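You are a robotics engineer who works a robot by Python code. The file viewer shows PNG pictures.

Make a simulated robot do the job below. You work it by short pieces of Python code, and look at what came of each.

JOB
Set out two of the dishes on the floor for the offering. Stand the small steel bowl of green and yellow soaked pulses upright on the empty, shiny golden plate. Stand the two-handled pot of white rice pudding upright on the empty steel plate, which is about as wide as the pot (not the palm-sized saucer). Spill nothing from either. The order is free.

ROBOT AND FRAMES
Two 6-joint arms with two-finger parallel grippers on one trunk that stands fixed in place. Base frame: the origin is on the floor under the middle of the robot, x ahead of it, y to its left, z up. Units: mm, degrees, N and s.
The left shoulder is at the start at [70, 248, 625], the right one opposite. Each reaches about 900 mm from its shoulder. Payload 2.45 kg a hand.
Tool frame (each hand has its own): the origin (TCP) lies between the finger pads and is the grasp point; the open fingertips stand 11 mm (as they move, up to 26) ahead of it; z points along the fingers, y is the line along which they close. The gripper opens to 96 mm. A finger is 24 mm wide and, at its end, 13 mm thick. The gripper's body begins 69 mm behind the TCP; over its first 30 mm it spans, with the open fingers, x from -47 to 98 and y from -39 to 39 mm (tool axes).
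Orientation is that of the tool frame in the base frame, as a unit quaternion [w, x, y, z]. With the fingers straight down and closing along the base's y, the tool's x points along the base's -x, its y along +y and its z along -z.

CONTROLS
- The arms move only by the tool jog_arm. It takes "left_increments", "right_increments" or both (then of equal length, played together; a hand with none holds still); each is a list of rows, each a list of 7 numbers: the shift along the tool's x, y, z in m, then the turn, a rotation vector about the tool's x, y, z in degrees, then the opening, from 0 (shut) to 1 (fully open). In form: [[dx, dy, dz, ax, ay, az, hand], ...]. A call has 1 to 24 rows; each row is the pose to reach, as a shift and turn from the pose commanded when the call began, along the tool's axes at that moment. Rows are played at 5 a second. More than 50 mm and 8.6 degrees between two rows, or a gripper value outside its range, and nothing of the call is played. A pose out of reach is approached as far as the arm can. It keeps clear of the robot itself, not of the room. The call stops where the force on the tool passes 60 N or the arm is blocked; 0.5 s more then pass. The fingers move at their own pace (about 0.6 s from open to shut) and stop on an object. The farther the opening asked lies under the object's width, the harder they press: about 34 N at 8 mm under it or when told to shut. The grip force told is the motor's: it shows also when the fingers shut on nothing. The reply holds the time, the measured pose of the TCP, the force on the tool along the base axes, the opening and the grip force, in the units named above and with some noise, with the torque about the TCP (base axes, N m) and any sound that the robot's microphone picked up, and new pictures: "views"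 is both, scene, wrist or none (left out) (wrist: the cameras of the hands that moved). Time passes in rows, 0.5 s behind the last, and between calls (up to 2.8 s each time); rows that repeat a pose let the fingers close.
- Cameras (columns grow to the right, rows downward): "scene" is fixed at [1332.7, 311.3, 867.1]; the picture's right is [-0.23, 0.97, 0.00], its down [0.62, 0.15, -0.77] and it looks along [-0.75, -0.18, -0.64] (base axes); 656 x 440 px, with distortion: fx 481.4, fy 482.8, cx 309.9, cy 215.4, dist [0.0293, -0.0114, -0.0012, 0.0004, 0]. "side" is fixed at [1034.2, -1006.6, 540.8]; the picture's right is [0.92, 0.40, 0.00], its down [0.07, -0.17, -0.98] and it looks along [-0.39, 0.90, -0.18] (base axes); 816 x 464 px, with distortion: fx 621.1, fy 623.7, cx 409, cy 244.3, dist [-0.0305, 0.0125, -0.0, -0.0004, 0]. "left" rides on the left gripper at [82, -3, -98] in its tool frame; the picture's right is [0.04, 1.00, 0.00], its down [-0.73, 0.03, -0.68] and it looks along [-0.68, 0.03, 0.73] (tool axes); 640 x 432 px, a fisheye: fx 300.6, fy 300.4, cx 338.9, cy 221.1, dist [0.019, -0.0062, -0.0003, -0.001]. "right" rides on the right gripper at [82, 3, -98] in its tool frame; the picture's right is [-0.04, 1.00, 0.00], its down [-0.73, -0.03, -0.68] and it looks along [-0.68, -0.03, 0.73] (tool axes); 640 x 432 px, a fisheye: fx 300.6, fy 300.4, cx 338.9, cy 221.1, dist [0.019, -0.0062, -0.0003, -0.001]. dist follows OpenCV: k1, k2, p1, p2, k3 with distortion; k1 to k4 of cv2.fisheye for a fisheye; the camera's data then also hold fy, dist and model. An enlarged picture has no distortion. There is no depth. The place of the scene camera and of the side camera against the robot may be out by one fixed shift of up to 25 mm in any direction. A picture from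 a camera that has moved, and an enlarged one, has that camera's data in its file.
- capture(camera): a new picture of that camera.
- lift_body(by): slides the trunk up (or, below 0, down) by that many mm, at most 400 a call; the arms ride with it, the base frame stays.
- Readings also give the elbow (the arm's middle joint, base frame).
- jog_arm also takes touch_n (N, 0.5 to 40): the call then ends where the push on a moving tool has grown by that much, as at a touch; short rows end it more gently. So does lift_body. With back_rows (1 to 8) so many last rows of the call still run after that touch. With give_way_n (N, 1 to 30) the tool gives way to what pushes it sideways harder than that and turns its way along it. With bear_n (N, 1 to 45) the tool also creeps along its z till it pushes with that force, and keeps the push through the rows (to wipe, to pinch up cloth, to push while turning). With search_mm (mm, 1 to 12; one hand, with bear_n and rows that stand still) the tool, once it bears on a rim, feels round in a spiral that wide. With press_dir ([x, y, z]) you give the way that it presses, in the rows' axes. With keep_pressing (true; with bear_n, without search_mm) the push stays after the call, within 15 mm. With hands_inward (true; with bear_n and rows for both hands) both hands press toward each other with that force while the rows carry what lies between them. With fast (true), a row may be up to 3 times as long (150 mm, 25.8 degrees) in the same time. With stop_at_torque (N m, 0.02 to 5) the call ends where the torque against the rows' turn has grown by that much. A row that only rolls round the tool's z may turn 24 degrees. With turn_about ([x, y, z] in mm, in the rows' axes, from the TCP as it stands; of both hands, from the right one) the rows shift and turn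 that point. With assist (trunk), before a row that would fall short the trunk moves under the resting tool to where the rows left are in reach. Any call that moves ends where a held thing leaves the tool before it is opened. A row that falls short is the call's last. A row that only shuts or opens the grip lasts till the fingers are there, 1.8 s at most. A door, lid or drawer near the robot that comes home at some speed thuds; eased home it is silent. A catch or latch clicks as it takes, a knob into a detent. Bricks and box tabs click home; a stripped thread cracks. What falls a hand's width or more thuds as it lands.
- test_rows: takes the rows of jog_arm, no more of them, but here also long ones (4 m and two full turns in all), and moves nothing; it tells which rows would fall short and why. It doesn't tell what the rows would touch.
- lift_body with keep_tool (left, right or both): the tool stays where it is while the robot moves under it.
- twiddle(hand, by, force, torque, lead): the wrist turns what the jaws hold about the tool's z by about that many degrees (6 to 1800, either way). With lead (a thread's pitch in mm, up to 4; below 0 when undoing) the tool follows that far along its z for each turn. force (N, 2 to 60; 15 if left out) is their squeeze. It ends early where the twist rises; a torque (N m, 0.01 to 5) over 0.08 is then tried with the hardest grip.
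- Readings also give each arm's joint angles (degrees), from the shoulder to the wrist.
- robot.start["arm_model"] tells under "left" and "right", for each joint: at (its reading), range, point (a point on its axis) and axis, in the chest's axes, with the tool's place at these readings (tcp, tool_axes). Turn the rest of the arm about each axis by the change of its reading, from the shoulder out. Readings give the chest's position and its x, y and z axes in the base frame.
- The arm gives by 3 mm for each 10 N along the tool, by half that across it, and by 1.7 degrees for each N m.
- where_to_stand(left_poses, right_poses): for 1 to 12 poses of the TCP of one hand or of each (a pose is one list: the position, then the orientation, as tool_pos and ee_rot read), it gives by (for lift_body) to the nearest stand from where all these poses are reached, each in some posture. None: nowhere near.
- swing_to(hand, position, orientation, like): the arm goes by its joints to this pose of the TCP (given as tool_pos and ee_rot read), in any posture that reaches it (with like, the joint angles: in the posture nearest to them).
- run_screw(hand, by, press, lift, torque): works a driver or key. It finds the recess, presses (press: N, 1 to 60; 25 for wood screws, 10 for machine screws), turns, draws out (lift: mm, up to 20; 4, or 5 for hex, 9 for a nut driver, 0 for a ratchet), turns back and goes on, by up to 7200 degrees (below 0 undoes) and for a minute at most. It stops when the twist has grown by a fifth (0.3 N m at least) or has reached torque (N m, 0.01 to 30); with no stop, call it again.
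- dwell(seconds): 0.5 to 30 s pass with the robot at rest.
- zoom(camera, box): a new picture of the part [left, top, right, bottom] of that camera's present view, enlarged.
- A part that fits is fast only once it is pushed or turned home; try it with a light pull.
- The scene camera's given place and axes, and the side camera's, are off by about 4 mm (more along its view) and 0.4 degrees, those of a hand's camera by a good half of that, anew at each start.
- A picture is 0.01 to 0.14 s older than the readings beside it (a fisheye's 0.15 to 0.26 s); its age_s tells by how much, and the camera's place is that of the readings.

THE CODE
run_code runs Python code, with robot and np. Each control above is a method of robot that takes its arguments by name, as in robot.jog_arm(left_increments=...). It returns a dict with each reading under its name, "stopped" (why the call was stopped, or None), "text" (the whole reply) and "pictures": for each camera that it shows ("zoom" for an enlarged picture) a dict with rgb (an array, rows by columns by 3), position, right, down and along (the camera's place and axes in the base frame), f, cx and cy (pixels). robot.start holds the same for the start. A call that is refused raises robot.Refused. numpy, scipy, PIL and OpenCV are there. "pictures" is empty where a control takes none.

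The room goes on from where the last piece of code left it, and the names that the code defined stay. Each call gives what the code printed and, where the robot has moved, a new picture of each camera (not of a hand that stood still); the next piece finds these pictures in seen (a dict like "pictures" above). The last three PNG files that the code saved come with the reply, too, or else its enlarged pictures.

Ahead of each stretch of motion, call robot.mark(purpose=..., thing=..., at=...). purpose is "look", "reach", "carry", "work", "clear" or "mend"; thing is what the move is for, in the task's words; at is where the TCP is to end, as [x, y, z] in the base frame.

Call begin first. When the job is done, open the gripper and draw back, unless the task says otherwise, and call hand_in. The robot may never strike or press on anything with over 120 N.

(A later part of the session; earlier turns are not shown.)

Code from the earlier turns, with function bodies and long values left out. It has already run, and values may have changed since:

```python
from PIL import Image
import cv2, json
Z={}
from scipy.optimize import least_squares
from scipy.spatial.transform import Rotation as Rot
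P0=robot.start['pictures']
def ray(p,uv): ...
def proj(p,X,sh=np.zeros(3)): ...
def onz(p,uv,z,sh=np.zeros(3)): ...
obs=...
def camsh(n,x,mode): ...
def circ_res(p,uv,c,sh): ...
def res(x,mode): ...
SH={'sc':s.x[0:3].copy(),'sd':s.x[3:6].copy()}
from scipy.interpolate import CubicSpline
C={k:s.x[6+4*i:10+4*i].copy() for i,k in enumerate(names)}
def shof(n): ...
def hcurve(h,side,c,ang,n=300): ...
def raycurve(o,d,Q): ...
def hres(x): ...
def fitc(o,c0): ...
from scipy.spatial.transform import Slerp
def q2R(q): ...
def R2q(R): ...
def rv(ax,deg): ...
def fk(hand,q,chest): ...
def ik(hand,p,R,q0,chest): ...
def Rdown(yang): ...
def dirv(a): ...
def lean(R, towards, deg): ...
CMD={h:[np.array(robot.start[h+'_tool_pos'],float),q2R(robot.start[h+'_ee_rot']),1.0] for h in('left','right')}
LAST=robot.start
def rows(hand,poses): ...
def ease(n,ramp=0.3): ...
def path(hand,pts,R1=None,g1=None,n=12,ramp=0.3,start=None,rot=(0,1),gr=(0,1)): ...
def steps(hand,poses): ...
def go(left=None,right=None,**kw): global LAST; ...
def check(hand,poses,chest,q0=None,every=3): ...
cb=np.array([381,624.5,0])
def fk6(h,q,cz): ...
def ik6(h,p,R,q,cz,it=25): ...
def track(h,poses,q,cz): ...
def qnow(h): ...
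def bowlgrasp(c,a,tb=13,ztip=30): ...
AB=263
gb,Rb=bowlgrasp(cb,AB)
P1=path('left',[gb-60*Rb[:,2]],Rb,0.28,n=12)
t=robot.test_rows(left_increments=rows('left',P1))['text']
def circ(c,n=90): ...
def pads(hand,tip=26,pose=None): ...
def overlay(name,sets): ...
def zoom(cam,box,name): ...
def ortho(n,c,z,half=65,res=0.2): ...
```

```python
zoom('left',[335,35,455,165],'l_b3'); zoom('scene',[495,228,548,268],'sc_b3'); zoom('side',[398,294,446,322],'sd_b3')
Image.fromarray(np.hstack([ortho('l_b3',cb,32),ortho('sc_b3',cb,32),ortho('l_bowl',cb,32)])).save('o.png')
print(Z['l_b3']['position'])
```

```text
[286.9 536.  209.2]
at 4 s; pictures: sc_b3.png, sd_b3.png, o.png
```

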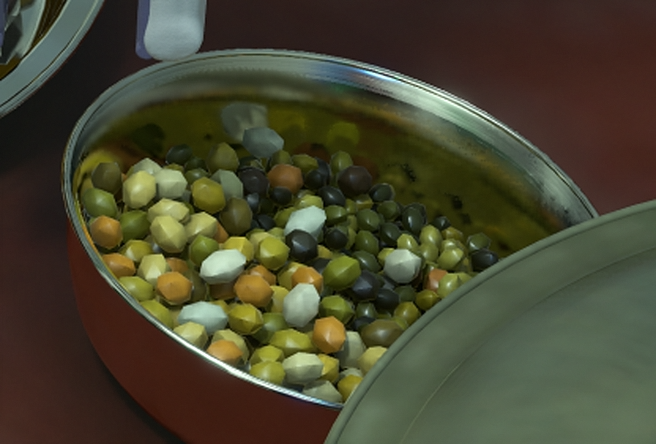

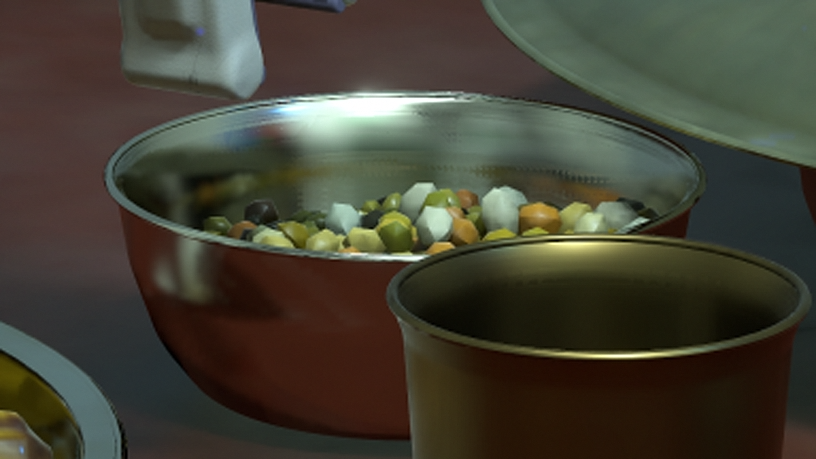

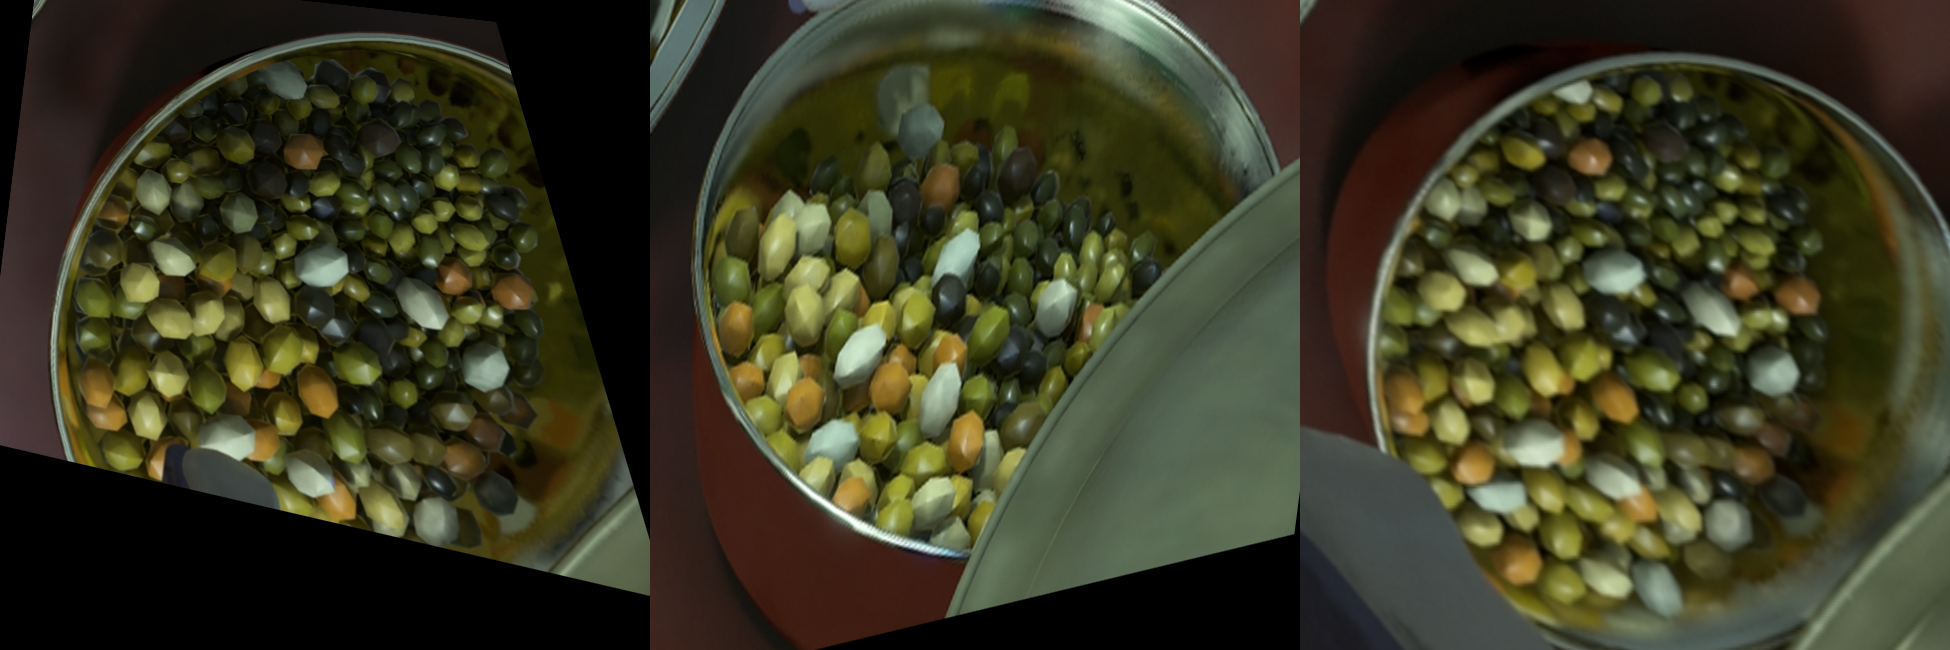

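```python
for a in (215,225,232,240):
    gb,Rb=bowlgrasp(cb,a)
    P1=path('left',[gb-30*Rb[:,2],gb],Rb,.18,n=16,rot=(0,.6))
    Q1,i1=track('left',P1,qnow('left'),624)
    print(a,Q1[-1].round(),i1)
    for a2 in (128,):
        g2,R2=bowlgrasp([478,44,2],a2)
        P2=path('left',[gb+[47,-80,7],gb+[45,-130,100],g2+[0,120,100],g2],R2,0,n=36,start=P1[-1],rot=(0.25,.85))
        Q2,i2=track('left',P2,Q1[-1],624)
        print('     ',a2,Q2[-1].round(),i2)
print(fitc({'l_b2':[(162,410),(172,340),(205,280),(260,222),(330,178),(410,160),(470,173),(520,215),(541,290),(530,370),(500,425),(380,535),(330,552),(200,522),(170,475)],**obs['bowl']},C['bowl']))
```

```text
215 [ 84.  50.  90. -27.  18. -78.] {'err': np.float64(0.1), 'marg': [73.0, 69.0, 44.0, 122.0, 95.0, 67.0], 'step': 9, 'min6': 18, 'ward': 266}
      128 [  86.  -18.   94.  -19.   19. -106.] {'err': np.float64(0.2), 'marg': [66.0, 5.0, 25.0, 138.0, 85.0, 50.0], 'step': 11, 'min6': 18, 'ward': 304}
225 [ 84.  48.  90. -16.  18. -76.] {'err': np.float64(0.2), 'marg': [73.0, 68.0, 44.0, 122.0, 95.0, 74.0], 'step': 7, 'min6': 18, 'ward': 288}
      128 [  86.  -18.   94.  -19.   19. -106.] {'err': np.float64(0.2), 'marg': [67.0, 5.0, 25.0, 138.0, 85.0, 58.0], 'step': 10, 'min6': 18, 'ward': 319}
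232 [ 84.  46.  90.  -9.  18. -75.] {'err': np.float64(0.2), 'marg': [73.0, 68.0, 45.0, 122.0, 95.0, 76.0], 'step': 6, 'min6': 18, 'ward': 304}
      128 [  86.  -18.   94.  -19.   19. -106.] {'err': np.float64(0.2), 'marg': [67.0, 5.0, 26.0, 138.0, 85.0, 64.0], 'step': 10, 'min6': 18, 'ward': 331}
240 [ 85.  44.  90.  -1.  17. -73.] {'err': np.float64(0.1), 'marg': [73.0, 67.0, 46.0, 121.0, 96.0, 76.0], 'step': 5, 'min6': 17, 'ward': 321}
      128 [  86.  -18.   94.  -19.   19. -106.] {'err': np.float64(0.2), 'marg': [67.0, 5.0, 26.0, 138.0, 85.0, 66.0], 'step': 9, 'min6': 17, 'ward': 344}
(array([380.5, 626. ,  43. ,  59.8]), np.float64(0.94))
at 4 s; pictures: none, as the robot has not moved
```

```python
AB=225; cb=np.array([380.5,625.5,0]); C['bowl']=np.array([380.5,625.5,43.1,59.6])
gb,Rb=bowlgrasp(cb,AB,13,29.5)
P1=path('left',[gb-28*Rb[:,2],gb],Rb,.19,n=12,rot=(0,.62),gr=(0,.5))
print(steps('left',P1))
robot.mark(purpose='reach',thing='small steel bowl of soaked pulses',at=gb.round().tolist())
r=go(left=P1,touch_n=6)
zoom('left',[270,60,530,300],'l_b4'); zoom('scene',[475,205,555,275],'sc_b4'); zoom('side',[385,275,455,325],'sd_b4')
for n in('l_b4','sc_b4','sd_b4'):
    overlay(n,[(circ(C[k]),(255,0,0)) for k in('bowl',)]+[(pads('left'),(0,255,0))])
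```

```text
(np.float64(12.0), np.float64(7.3))
left err [-0.5  0.9  1.2] [-0.1  0.   0.2]
time: 7.6
left_tool_pos: [336.9, 583.3, 55.1]
left_ee_rot: [0.043, 0.379, 0.919, 0.104]
left_force: [-0.4, 0.0, 0.0]
left_torque: [0.01, 0.0, 0.02]
left_gripper_width: 20.0
left_grasp_force: 0.0
left_joint angles: [84.5, 48.5, 0.0, 90.6, -15.8, 18.0, -77.1]
left_elbow: [317.2, 529.8, 571.9]
right_tool_pos: [679.1, -248.3, 607.1]
right_ee_rot: [-0.001, 0.001, 1.0, -0.001]
right_force: [1.0, 0.2, 0.4]
right_torque: [0.02, 0.0, 0.01]
right_gripper_width: 96.2
right_grasp_force: 0.1
right_joint angles: [132.9, 0.0, 0.0, 56.3, -0.1, -76.5, 0.0]
right_elbow: [364.5, -252.1, 856.7]
left joints allow a turn about the tool's z of: [90.0, -250.0]
trunk travel left (down, up): [-110.0, 730.0]
chest position: [2.2, 1.0, 624.2]
chest axes: [[1.0, 0.0, -0.0039], [0.0, 1.0, -0.0015], [0.0039, 0.0015, 1.0]]
at 8 s; pictures: scene, left, side, l_b4.png, sc_b4.png, sd_b4.png
```

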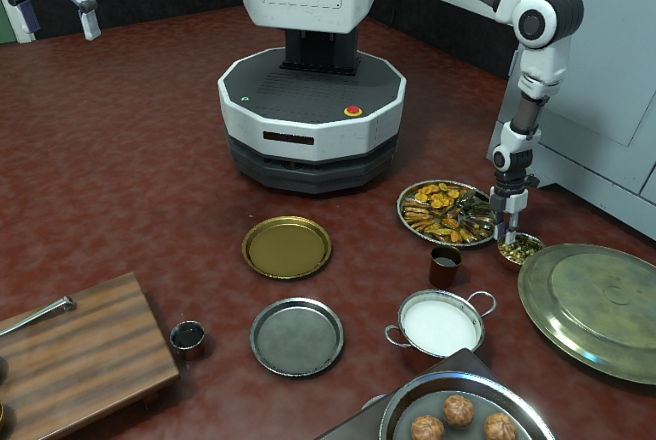

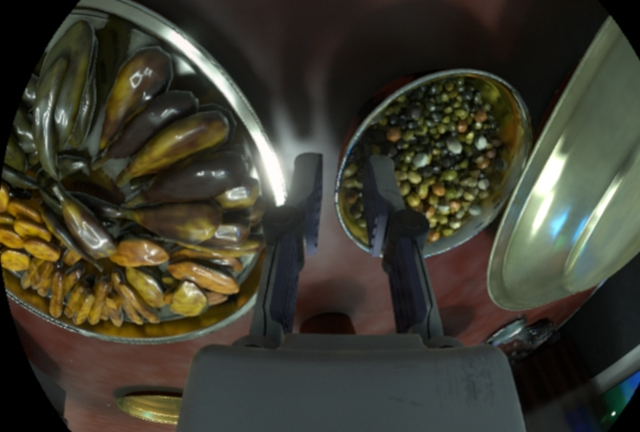

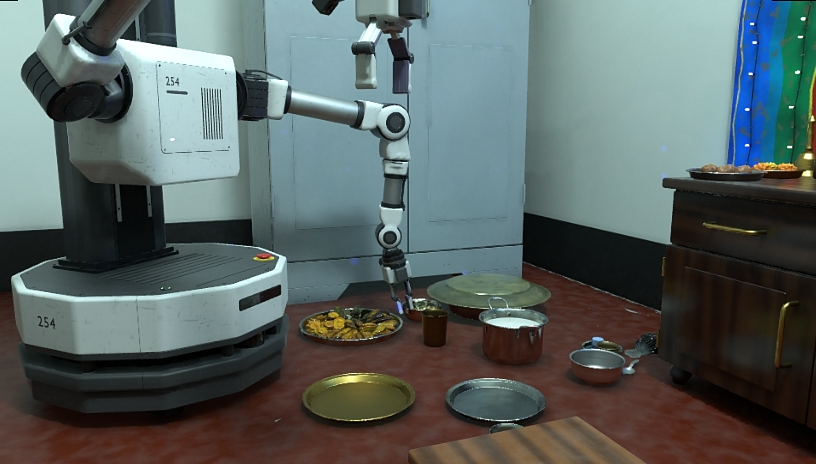

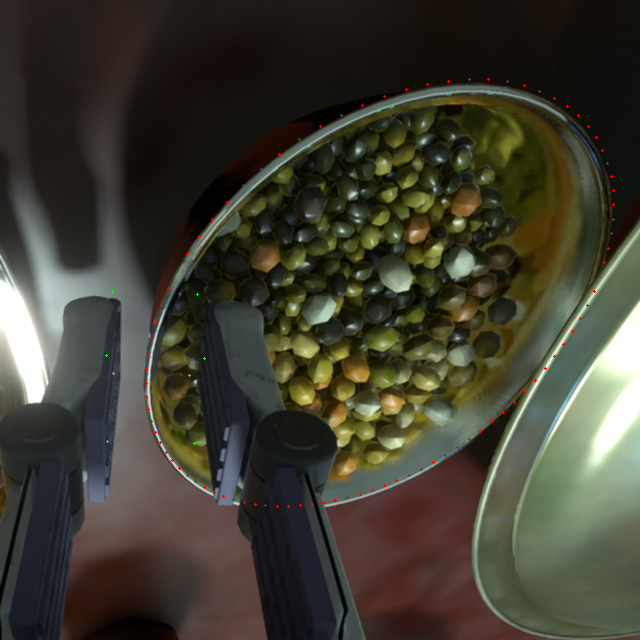

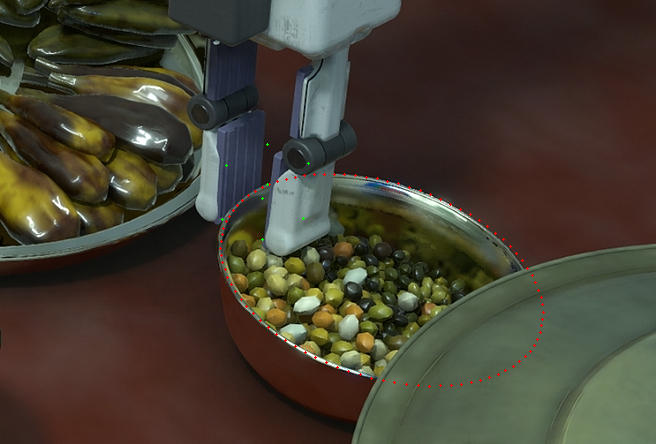

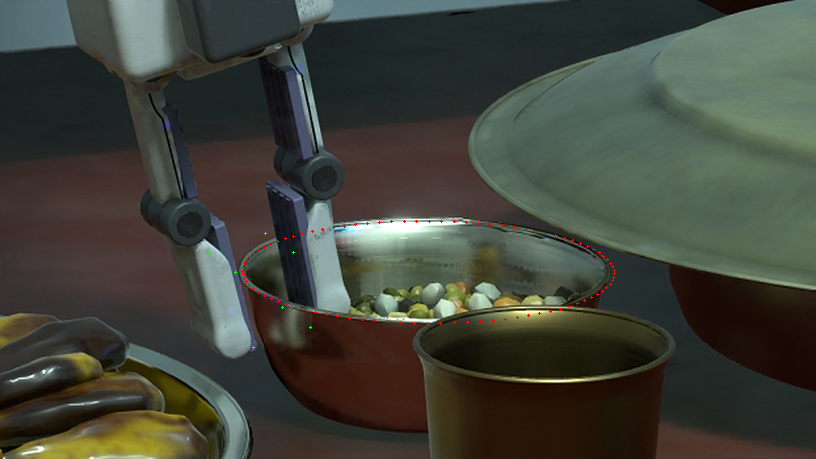

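```python
gb2=gb+1.5*Rb[:,2]
r=go(left=[(gb+0.7*Rb[:,2],Rb,.13),(gb2,Rb,.07),(gb2,Rb,0),(gb2,Rb,0)])
zoom('left',[270,60,530,300],'l_b5'); zoom('scene',[475,205,555,275],'sc_b5'); zoom('side',[385,275,455,325],'sd_b5')
for n in('l_b5','sc_b5','sd_b5'):
    overlay(n,[(circ(C[k]),(255,0,0)) for k in('bowl',)])
```

```text
left err [-0.1  1.5  1.9] [ 0.3 -0.8  0.1]
time: 9.4
left_tool_pos: [337.6, 584.2, 54.3]
left_ee_rot: [0.049, 0.379, 0.918, 0.11]
left_force: [-0.4, 0.4, 4.2]
left_mean force: [-0.71, -0.59, 3.54]
left_torque: [0.21, -0.27, 0.0]
left_gripper_width: 5.8
left_grasp_force: 32.9
left_joint angles: [84.2, 48.4, 0.0, 90.8, -16.5, 19.4, -76.2]
left_elbow: [316.5, 531.5, 569.6]
right_tool_pos: [679.0, -248.5, 607.1]
right_ee_rot: [-0.001, 0.001, 1.0, -0.001]
right_force: [-0.3, 0.4, 0.2]
right_mean force: [-0.09, 0.18, 0.1]
right_torque: [0.02, 0.01, 0.01]
right_gripper_width: 96.2
right_grasp_force: 0.0
right_joint angles: [132.9, 0.0, 0.0, 56.3, -0.1, -76.5, 0.0]
right_elbow: [363.4, -248.2, 859.1]
left joints allow a turn about the tool's z of: [90.0, -250.0]
trunk travel left (down, up): [-110.0, 730.0]
chest position: [1.9, 0.8, 624.2]
chest axes: [[1.0, 0.0, -0.0036], [0.0, 1.0, -0.001], [0.0036, 0.001, 1.0]]
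at 10 s; pictures: scene, left, side, l_b5.png, sc_b5.png, sd_b5.png
```

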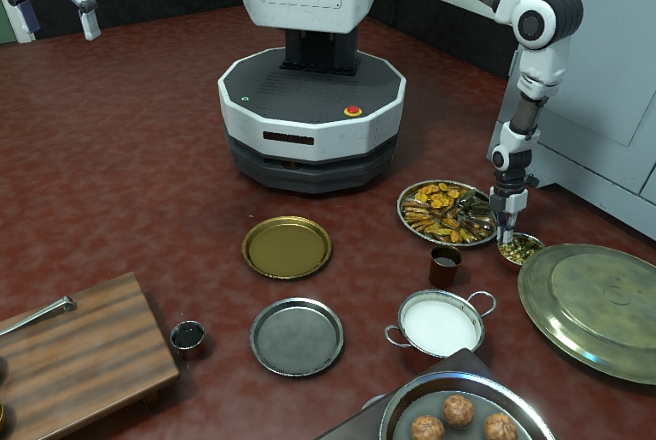

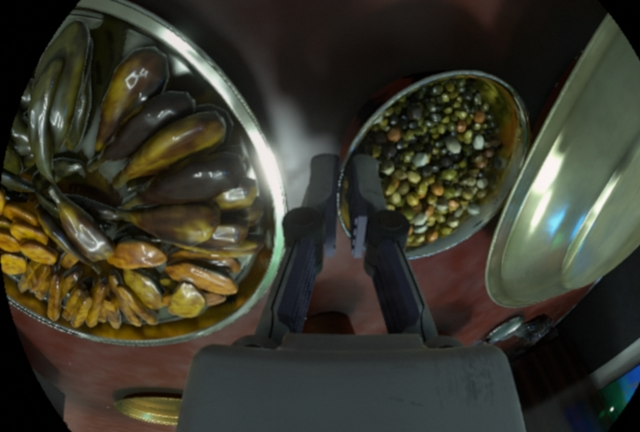

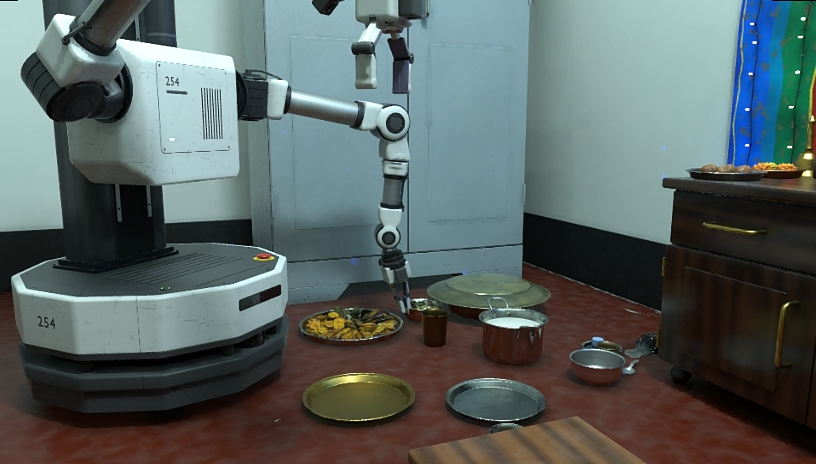

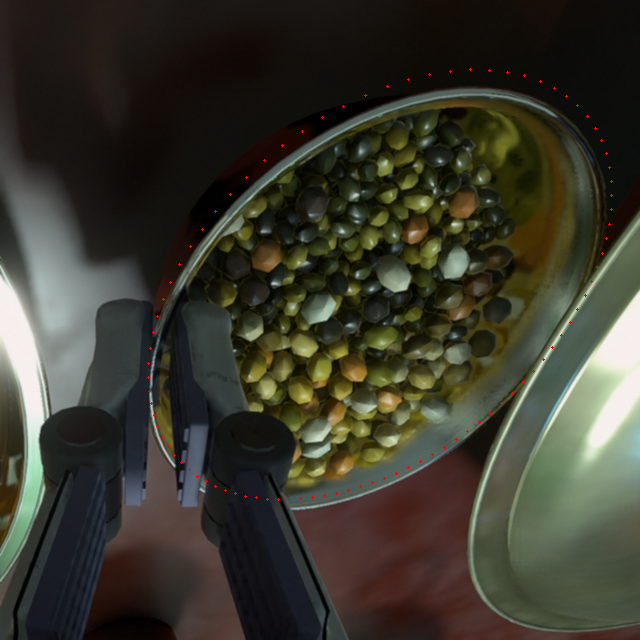

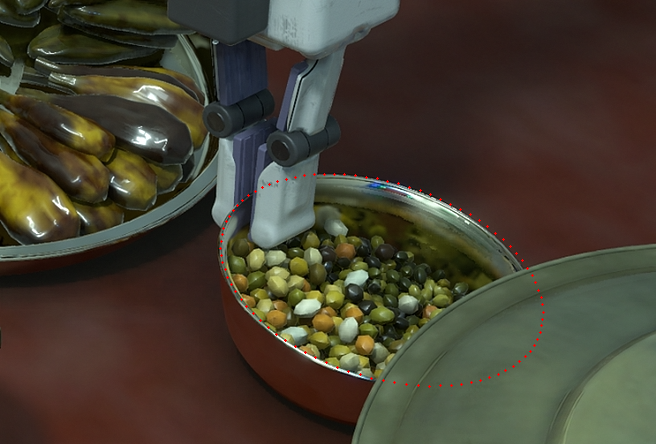

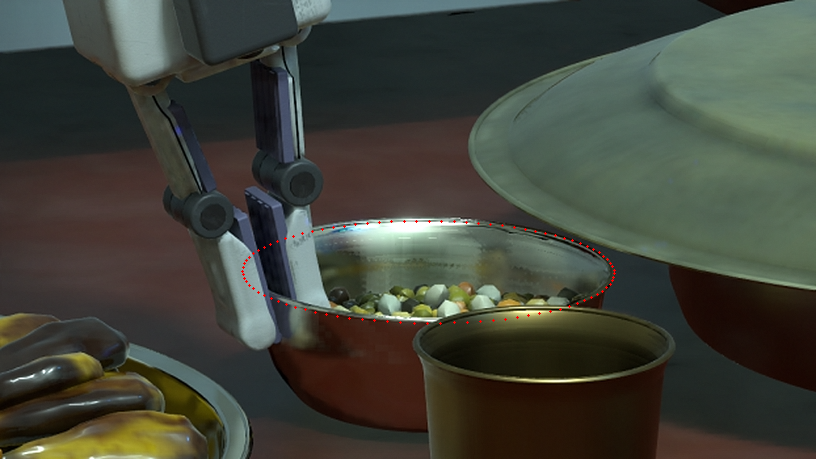

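```python
p=zoom('left',[310,135,390,215],'l_b6')
im=np.clip(255*(p['rgb']/255.)**0.5,0,255).astype(np.uint8); Image.fromarray(im).save('l_b6.png')
p=zoom('scene',[490,225,525,255],'sc_b6')
im=np.clip(255*(p['rgb']/255.)**0.6,0,255).astype(np.uint8); Image.fromarray(im).save('sc_b6.png')
p=zoom('side',[392,292,425,314],'sd_b6')
im=np.clip(255*(p['rgb']/255.)**0.6,0,255).astype(np.uint8); Image.fromarray(im).save('sd_b6.png')
```

```text
at 10 s; pictures: l_b6.png, sc_b6.png, sd_b6.png
```

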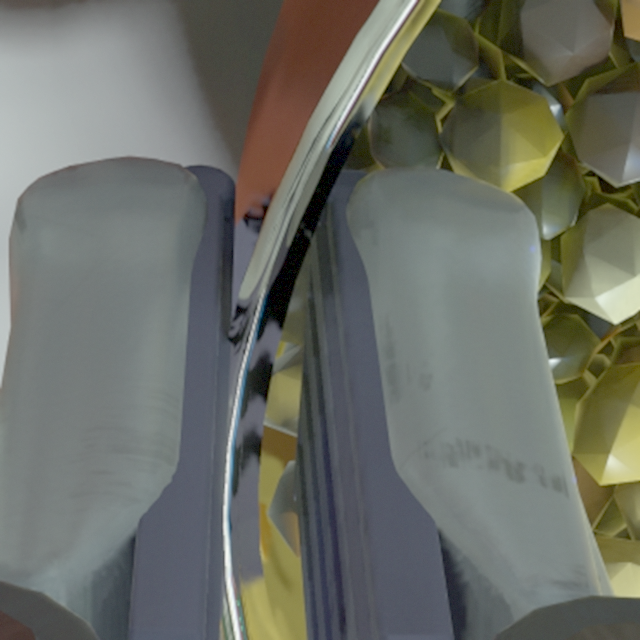

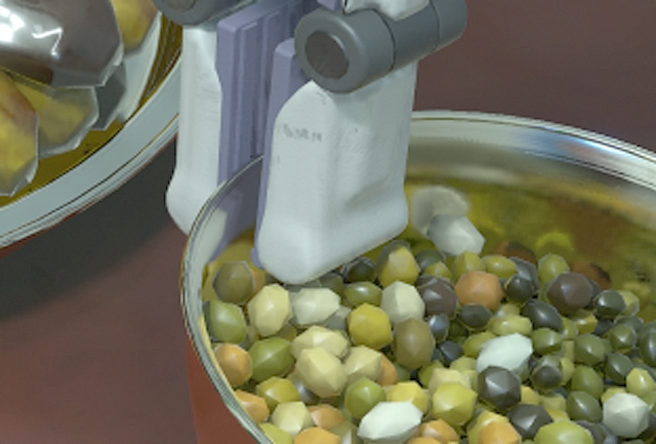

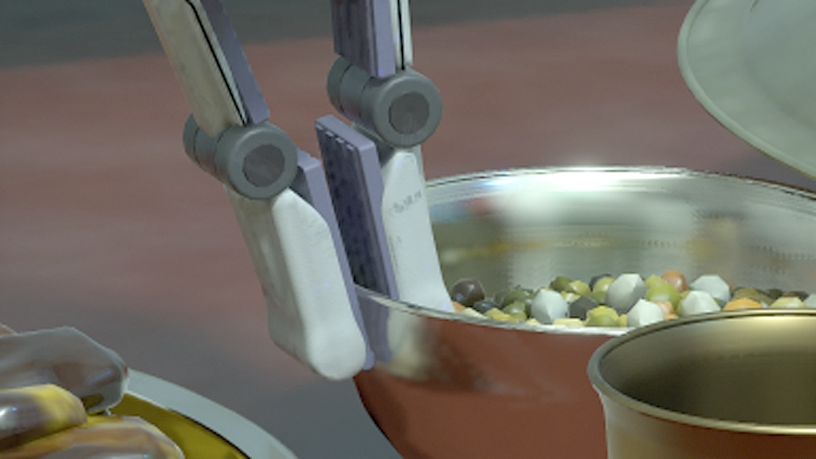

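```python
g2,R2=bowlgrasp([478,44,2],128,15,29.5)
robot.mark(purpose='carry',thing='small steel bowl of soaked pulses',at=g2.round().tolist())
Rb2=lean(Rdown(AB-180),-dirv(AB),15)
P=path('left',[gb2+[3,-3,8],gb2+[22,-30,10],gb2+[52,-81,10]],Rb2,0,n=11,ramp=.45,rot=(0,.15))
print(steps('left',P),track('left',P,qnow('left'),624)[1])
r=go(left=P)
zoom('left',[270,60,530,300],'l_b7'); zoom('scene',[440,205,540,290],'sc_b7'); zoom('side',[395,280,475,335],'sd_b7')
cexp=C['bowl']+[52,-81,8,0]
for n in('l_b7','sc_b7','sd_b7'):
    overlay(n,[(circ(cexp),(255,0,0)),(circ(C['lid']),(255,0,0)),(circ(C['cup']),(255,0,0))])
```

```text
(np.float64(17.9), np.float64(1.1)) {'err': np.float64(0.2), 'marg': [84.0, 58.0, 48.0, 150.0, 91.0, 90.0], 'step': 3, 'min6': 18, 'ward': 318}
left err [-1.8  0.   0.8] [-0.2  0.1  0.2]
time: 12.4
left_tool_pos: [387.9, 501.7, 63.2]
left_ee_rot: [0.05, 0.378, 0.917, 0.119]
left_force: [0.1, 0.7, -2.1]
left_torque: [-0.06, 0.09, 0.02]
left_gripper_width: 5.3
left_grasp_force: 32.3
left_joint angles: [86.8, 35.8, 0.0, 96.8, 0.8, 24.3, -81.1]
left_elbow: [371.7, 466.6, 577.6]
right_tool_pos: [679.1, -248.3, 607.2]
right_ee_rot: [-0.001, 0.001, 1.0, -0.001]
right_force: [-1.0, -0.2, 0.5]
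right_torque: [0.01, -0.01, -0.01]
right_gripper_width: 96.2
right_grasp_force: 0.2
right_joint angles: [133.0, 0.0, 0.0, 56.4, -0.1, -76.5, 0.0]
right_elbow: [366.4, -249.1, 857.1]
left joints allow a turn about the tool's z of: [90.0, -250.0]
trunk travel left (down, up): [-110.0, 730.0]
chest position: [2.3, 0.9, 624.2]
chest axes: [[1.0, 0.0, -0.0042], [0.0, 1.0, -0.0013], [0.0042, 0.0013, 1.0]]
at 12 s; pictures: scene, left, side, l_b7.png, sc_b7.png, sd_b7.png
```

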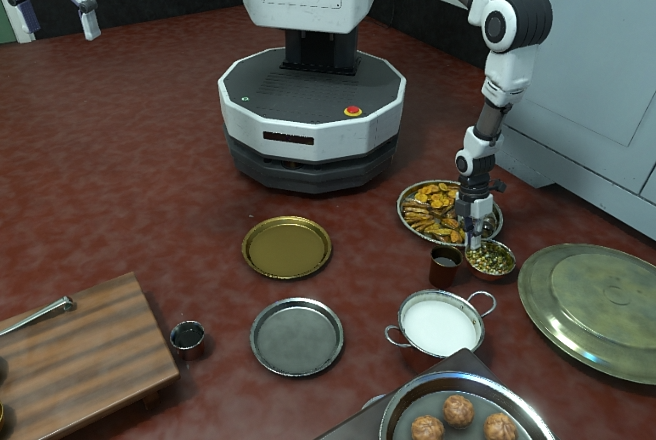

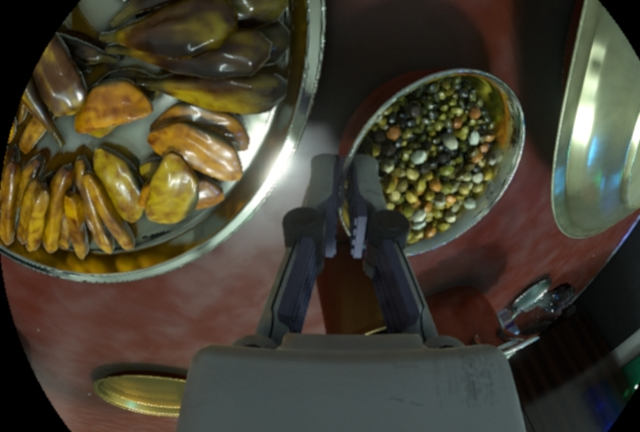

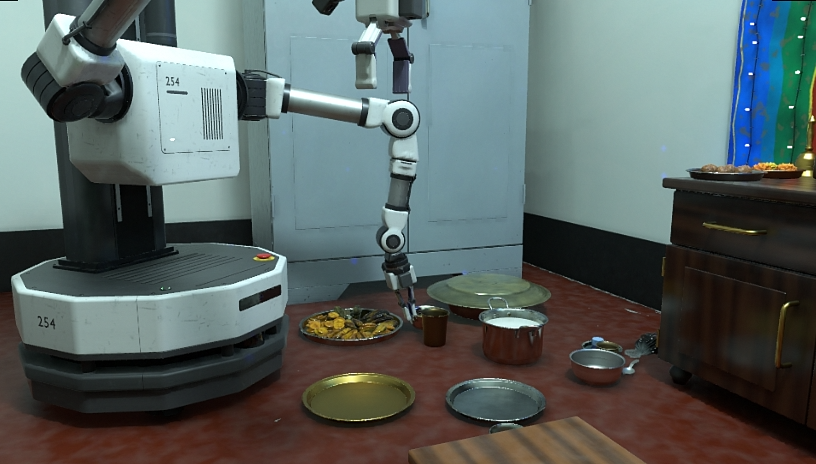

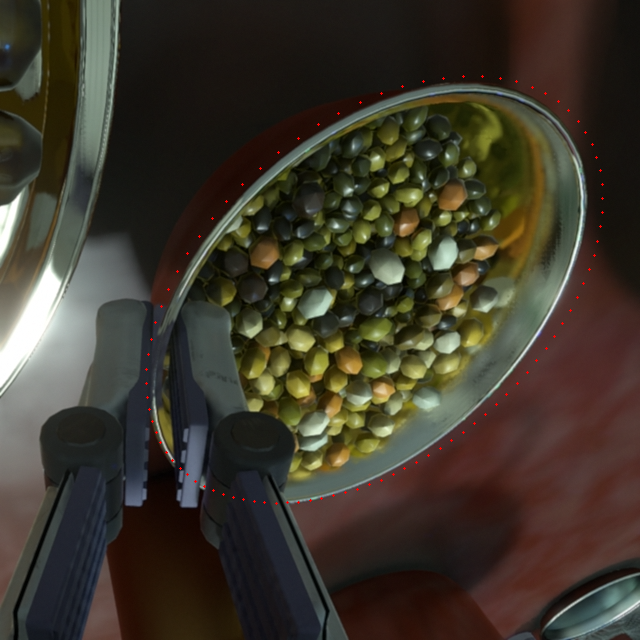

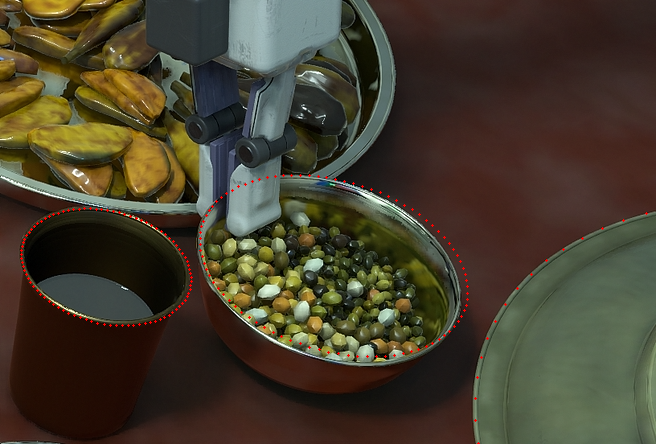

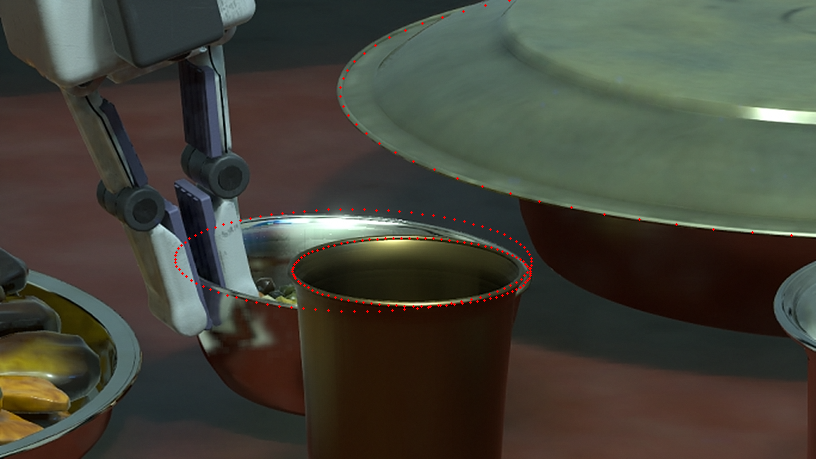

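```python
def ring(x,r,n=240):
    a=np.linspace(0,2*np.pi,n); R=Rot.from_rotvec(np.radians([x[3],x[4],0])).as_matrix()
    return x[:3]+(R@np.c_[r*np.cos(a),r*np.sin(a),0*a].T).T
def fitring(o,x0,r):
    f=lambda x:np.concatenate([raycurve(Z[n]['position']+shof(n),ray(Z[n],uv),ring(x,r)) for n,uv in o.items()])
    q=least_squares(f,np.array(x0,float)); return q.x,np.sqrt(np.mean(q.fun**2))
o={'l_b7':[(151,400),(160,335),(195,260),(260,185),(340,122),(410,91),(470,82),(530,95),(570,130),(586,190),(575,260),(540,335),(490,395),(420,457),(350,491),(300,502)],
'sc_b7':[(197,240),(205,275),(240,316),(290,348),(350,365),(400,360),(440,338),(460,300),(452,260),(420,220),(370,190),(320,177)],
'sd_b7':[(250,221),(300,215),(350,215),(420,221),(480,237),(515,255),(230,297),(290,308)]}
xb,e=fitring(o,[432,544,49,-2,2],59.6); print(xb.round(1),e)
print(fitring({'l_b7':o['l_b7']},xb,59.6))
pm=np.array(LAST['left_tool_pos']);Rm=q2R(LAST['left_ee_rot'])
Rbowl=Rot.from_rotvec(np.radians([xb[3],xb[4],0])).as_matrix()
Rlev=Rbowl.T@Rm; off=Rbowl.T@(pm-xb[:3])+[0,0,43.1]
print(off, np.degrees(np.arccos(-Rlev[2,2])))
def held(c,rot): return np.array(c,float)+rv([0,0,1],rot)@off, rv([0,0,1],rot)@Rlev
c0=CMD['left'][0]-off
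W=np.array([c0,[422,535,70],[400,455,112],[410,330,105],[455,130,62],[477,52,36],[477.6,43.5,14]])
d=np.r_[0,np.cumsum(np.linalg.norm(np.diff(W,axis=0),axis=1))]; f=CubicSpline(d/d[-1],W,bc_type='natural')
sl=Slerp([0,1],Rot.from_matrix([CMD['left'][1],Rlev]))
P=[]
for u in ease(24,.33):
    w=np.clip((u-.12)/.8,0,1); w=0.6*w+0.4*(3*w*w-2*w**3)
    p,R=held(f(u),-102*w); P.append((p,rv([0,0,1],-102*w)@sl(min(1,u/.08)).as_matrix(),0))
    print(f(u).round(), round(np.linalg.norm(f(u)[:2]-C['cup'][:2])-96.5), round(np.linalg.norm(f(u)[:2]-C['lid'][:2])-249))
Q,i=track('left',P,qnow('left'),624); print(steps('left',P),Q[-1].round(),i)
print(robot.test_rows(left_increments=rows('left',P))['text'])
```

```text
[433.9 543.1  49.9  -1.7   2.1] 0.60530021314442
(array([433.97329722, 543.92186627,  50.16430534,  -2.76089416,
         2.15938887]), np.float64(0.2938748946953768))
[-46.43847124 -41.75367353  53.4696084 ] 17.516154673099834
[436. 543.   9.] 24 14
[435. 543.  13.] 25 14
[434. 544.  22.] 26 14
[430. 543.  38.] 27 16
[425. 539.  59.] 27 22
[418. 526.  82.] 21 37
[408. 498. 100.] 9 66
[401. 461. 111.] 0 104
[399. 422. 115.] 1 141
[401. 384. 114.] 11 175
[407. 348. 109.] 29 208
[413. 313. 101.] 52 240
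[420. 279.  93.] 79 272
[426. 245.  84.] 108 304
[434. 210.  75.] 139 337
[443. 173.  68.] 172 371
[453. 135.  63.] 208 408
[465.  98.  59.] 244 443
[473.  70.  51.] 272 471
[477.  54.  39.] 287 486
[478.  47.  26.] 294 493
[478.  45.  18.] 297 495
[478.  44.  14.] 298 496
[478.  44.  14.] 298 496
(np.float64(37.1), np.float64(9.5)) [  87.  -15.   96.  -28.   24. -104.] {'err': np.float64(0.1), 'marg': [68.0, 8.0, 14.0, 134.0, 65.0, 58.0], 'step': 6, 'min6': 24, 'ward': 343}
every row is in reach
at 12 s; pictures: scene, side
```

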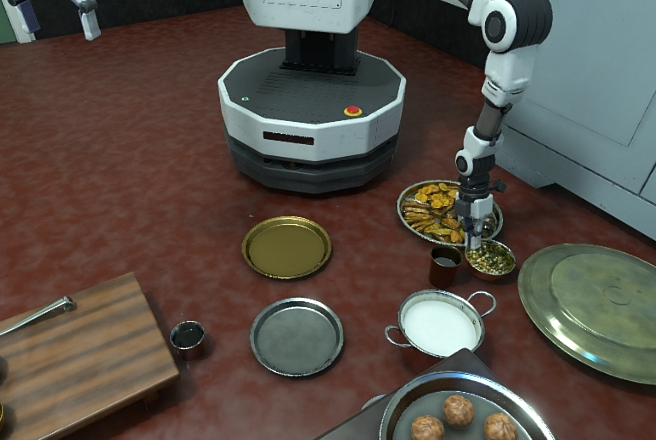

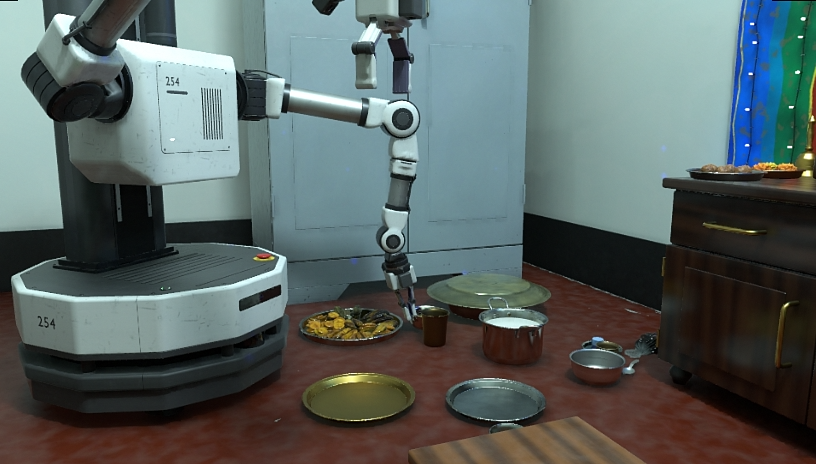

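```python
def tri(*obsv):
    A=np.zeros((3,3));b=np.zeros(3)
    for p,uv,sh in obsv:
        d=ray(p,uv)[0];M=np.eye(3)-np.outer(d,d);A+=M;b+=M@(p['position']+sh)
    return np.linalg.solve(A,b)
es=tri((P0['scene'],(352,112),SH['sc']),(P0['side'],(263,259),SH['sd'])); print('estop',es.round())
BO=onz(P0['scene'],[(406,80),(403,101),(373,120),(316,129),(264,124)],es[2]-8,SH['sc']); print(BO.round())
W=np.array([c0,[420,537,72],[394,455,114],[408,330,105],[452,150,68],[476,54,36],[477.6,43.5,14]])
d=np.r_[0,np.cumsum(np.linalg.norm(np.diff(W,axis=0),axis=1))]; f=CubicSpline(d/d[-1],W,bc_type='natural')
P=[]
for u in ease(24,.33):
    w=np.clip((u-.08)/.89,0,1)
    p,R=held(f(u),-98*w); P.append((p,rv([0,0,1],-98*w)@sl(min(1,u/.08)).as_matrix(),0))
clr=min(np.linalg.norm((p-k*R[:,2])[:2]-(BO[j,:2]*(1-t)+BO[j+1,:2]*t)) for p,R,g in P for k in (0,100,207) for j in range(4) for t in (0,.25,.5,.75,1))
Q,i=track('left',P,qnow('left'),624); print(steps('left',P),Q[-1].round(),i,'base clearance',clr)
if clr>95 and steps('left',P)[1]<8.5:
    robot.mark(purpose='carry',thing='small steel bowl of soaked pulses',at=(P[-1][0]-[0,0,12]).round().tolist())
    r=go(left=P)
    zoom('left',[200,0,640,340],'l_b8'); zoom('scene',[230,200,345,285],'sc_b8'); zoom('side',[295,345,425,430],'sd_b8')
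    for n in('l_b8','sc_b8','sd_b8'):
        overlay(n,[(circ([477.6,43.5,57,59.6]),(255,0,0)),(circ(C['gold']),(255,0,0))])
```

```text
estop [174. 149. 253.]
[[-81. 273. 245.]
 [ 61. 277. 245.]
 [190. 209. 245.]
 [271.  72. 245.]
 [278. -68. 245.]]
(np.float64(36.4), np.float64(6.8)) [  87.  -16.   97.  -24.   26. -104.] {'err': np.float64(0.1), 'marg': [67.0, 7.0, 14.0, 140.0, 65.0, 56.0], 'step': 11, 'min6': 24, 'ward': 310} base clearance 140.24121080420898
left err [0.5 0.7 0.8] [0.3 0.1 0. ]
time: 17.6
left_tool_pos: [443.2, 96.0, 68.3]
left_ee_rot: [0.143, 0.937, 0.316, 0.045]
left_force: [0.3, 0.4, -2.3]
left_torque: [0.14, 0.06, 0.0]
left_gripper_width: 5.3
left_grasp_force: 32.8
left_joint angles: [87.7, -16.3, 0.0, 97.7, -22.8, 25.7, -104.6]
left_elbow: [429.8, 141.8, 578.5]
right_tool_pos: [679.0, -248.5, 606.9]
right_ee_rot: [-0.001, 0.001, 1.0, 0.0]
right_force: [-0.2, -0.6, 0.1]
right_torque: [0.06, -0.03, 0.02]
right_gripper_width: 96.2
right_grasp_force: 0.1
right_joint angles: [133.0, 0.0, 0.0, 56.4, -0.1, -76.4, 0.0]
right_elbow: [366.4, -249.1, 857.1]
left joints allow a turn about the tool's z of: [70.0, -270.0]
trunk travel left (down, up): [-110.0, 730.0]
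chest position: [3.6, -0.5, 624.4]
chest axes: [[1.0, 0.0, -0.0046], [0.0, 1.0, 0.0004], [0.0046, -0.0004, 1.0]]
at 18 s; pictures: scene, left, side, l_b8.png, sc_b8.png, sd_b8.png
```

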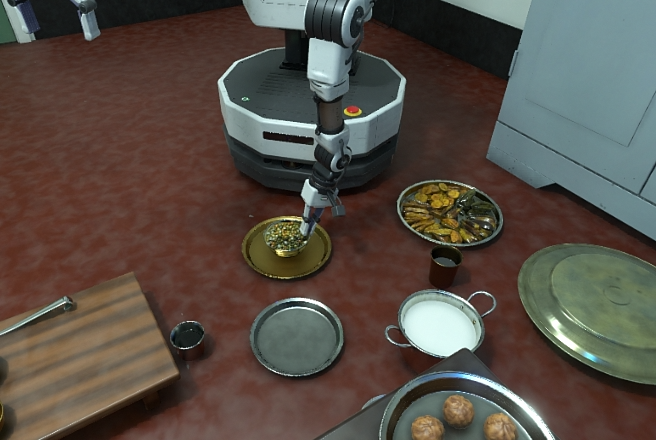

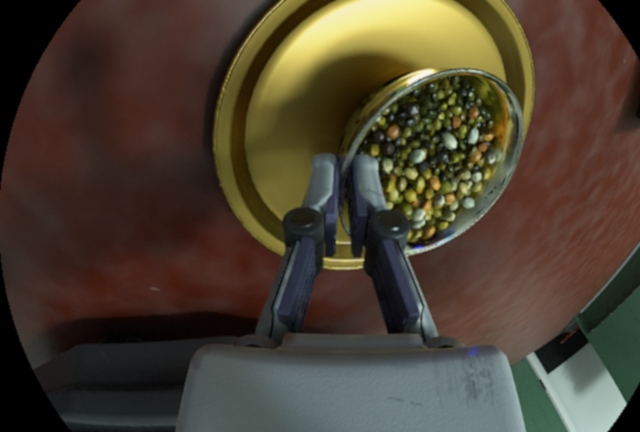

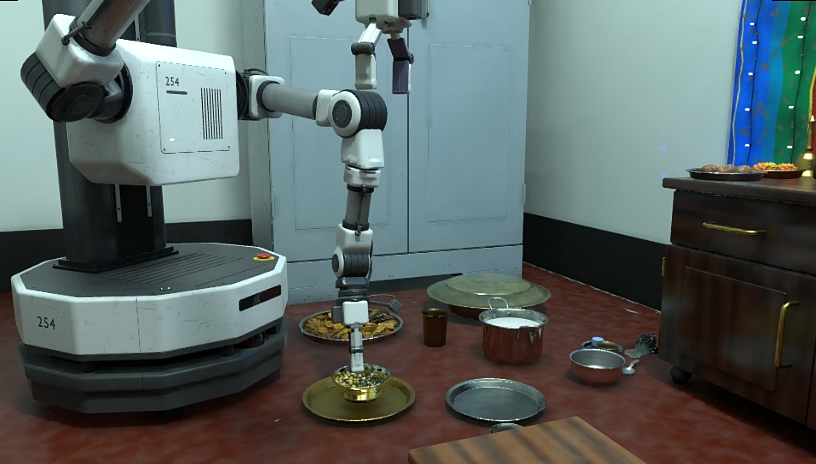

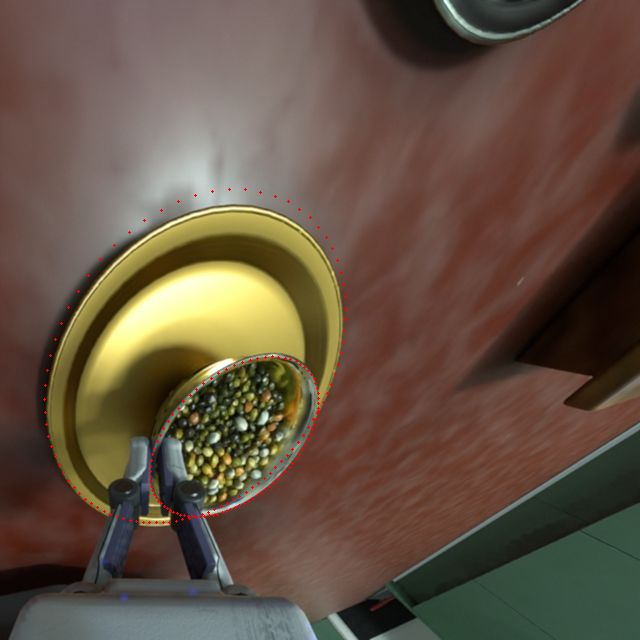

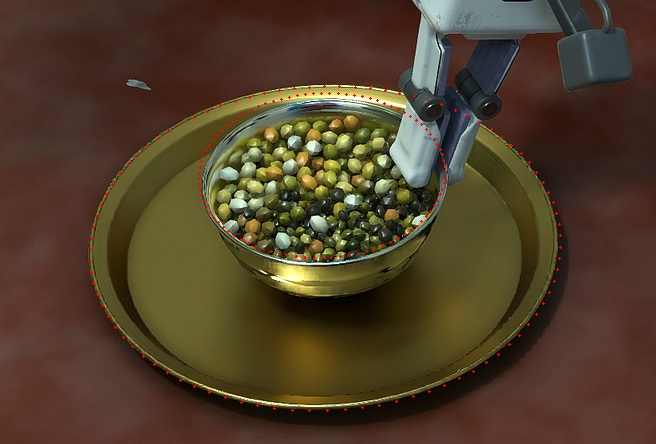

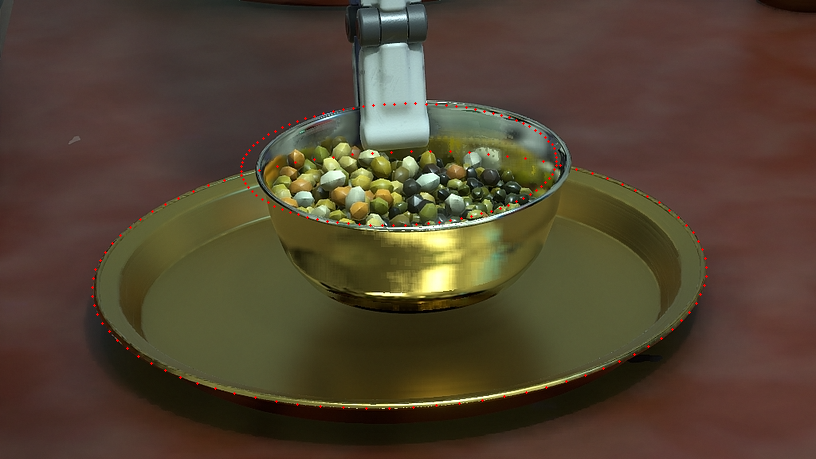

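```python
p0,R0,_=CMD['left']
P=[(p0+np.array(d),R0,0) for d in [(-1.5,-.3,-2),(-3.5,-.7,-5),(-5,-1,-8),(-5,-1,-10),(-5,-1,-11.5),(-5,-1,-13),(-5,-1,-14)]]
r=go(left=P,touch_n=3)
```

```text
left err [0.3 0.7 5.4] [0.1 0.  0. ]
time: 19.6
left_tool_pos: [438.0, 95.0, 58.9]
left_ee_rot: [0.145, 0.937, 0.316, 0.045]
left_force: [0.0, -0.5, -0.8]
left_torque: [0.0, 0.0, 0.01]
left_gripper_width: 5.3
left_grasp_force: 32.3
left_joint angles: [85.9, -16.2, 0.0, 96.7, -21.5, 26.4, -106.0]
left_elbow: [428.7, 141.8, 569.4]
right_tool_pos: [678.9, -248.6, 606.8]
right_ee_rot: [-0.001, 0.001, 1.0, 0.0]
right_force: [0.0, 0.5, 0.4]
right_torque: [-0.03, 0.0, 0.01]
right_gripper_width: 96.2
right_grasp_force: 0.1
right_joint angles: [133.0, 0.0, 0.0, 56.4, -0.1, -76.4, 0.0]
right_elbow: [366.4, -249.1, 857.1]
left joints allow a turn about the tool's z of: [60.0, -280.0]
trunk travel left (down, up): [-110.0, 730.0]
chest position: [3.4, -0.5, 624.4]
chest axes: [[1.0, 0.0, -0.0044], [0.0, 1.0, 0.0005], [0.0044, -0.0005, 1.0]]
stopped in row 6 (left hand): the force on the tool changed by as much as was asked; the commanded pose now lies on the row's line, as far along as the tool got
at 20 s; pictures: scene, left, side
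```

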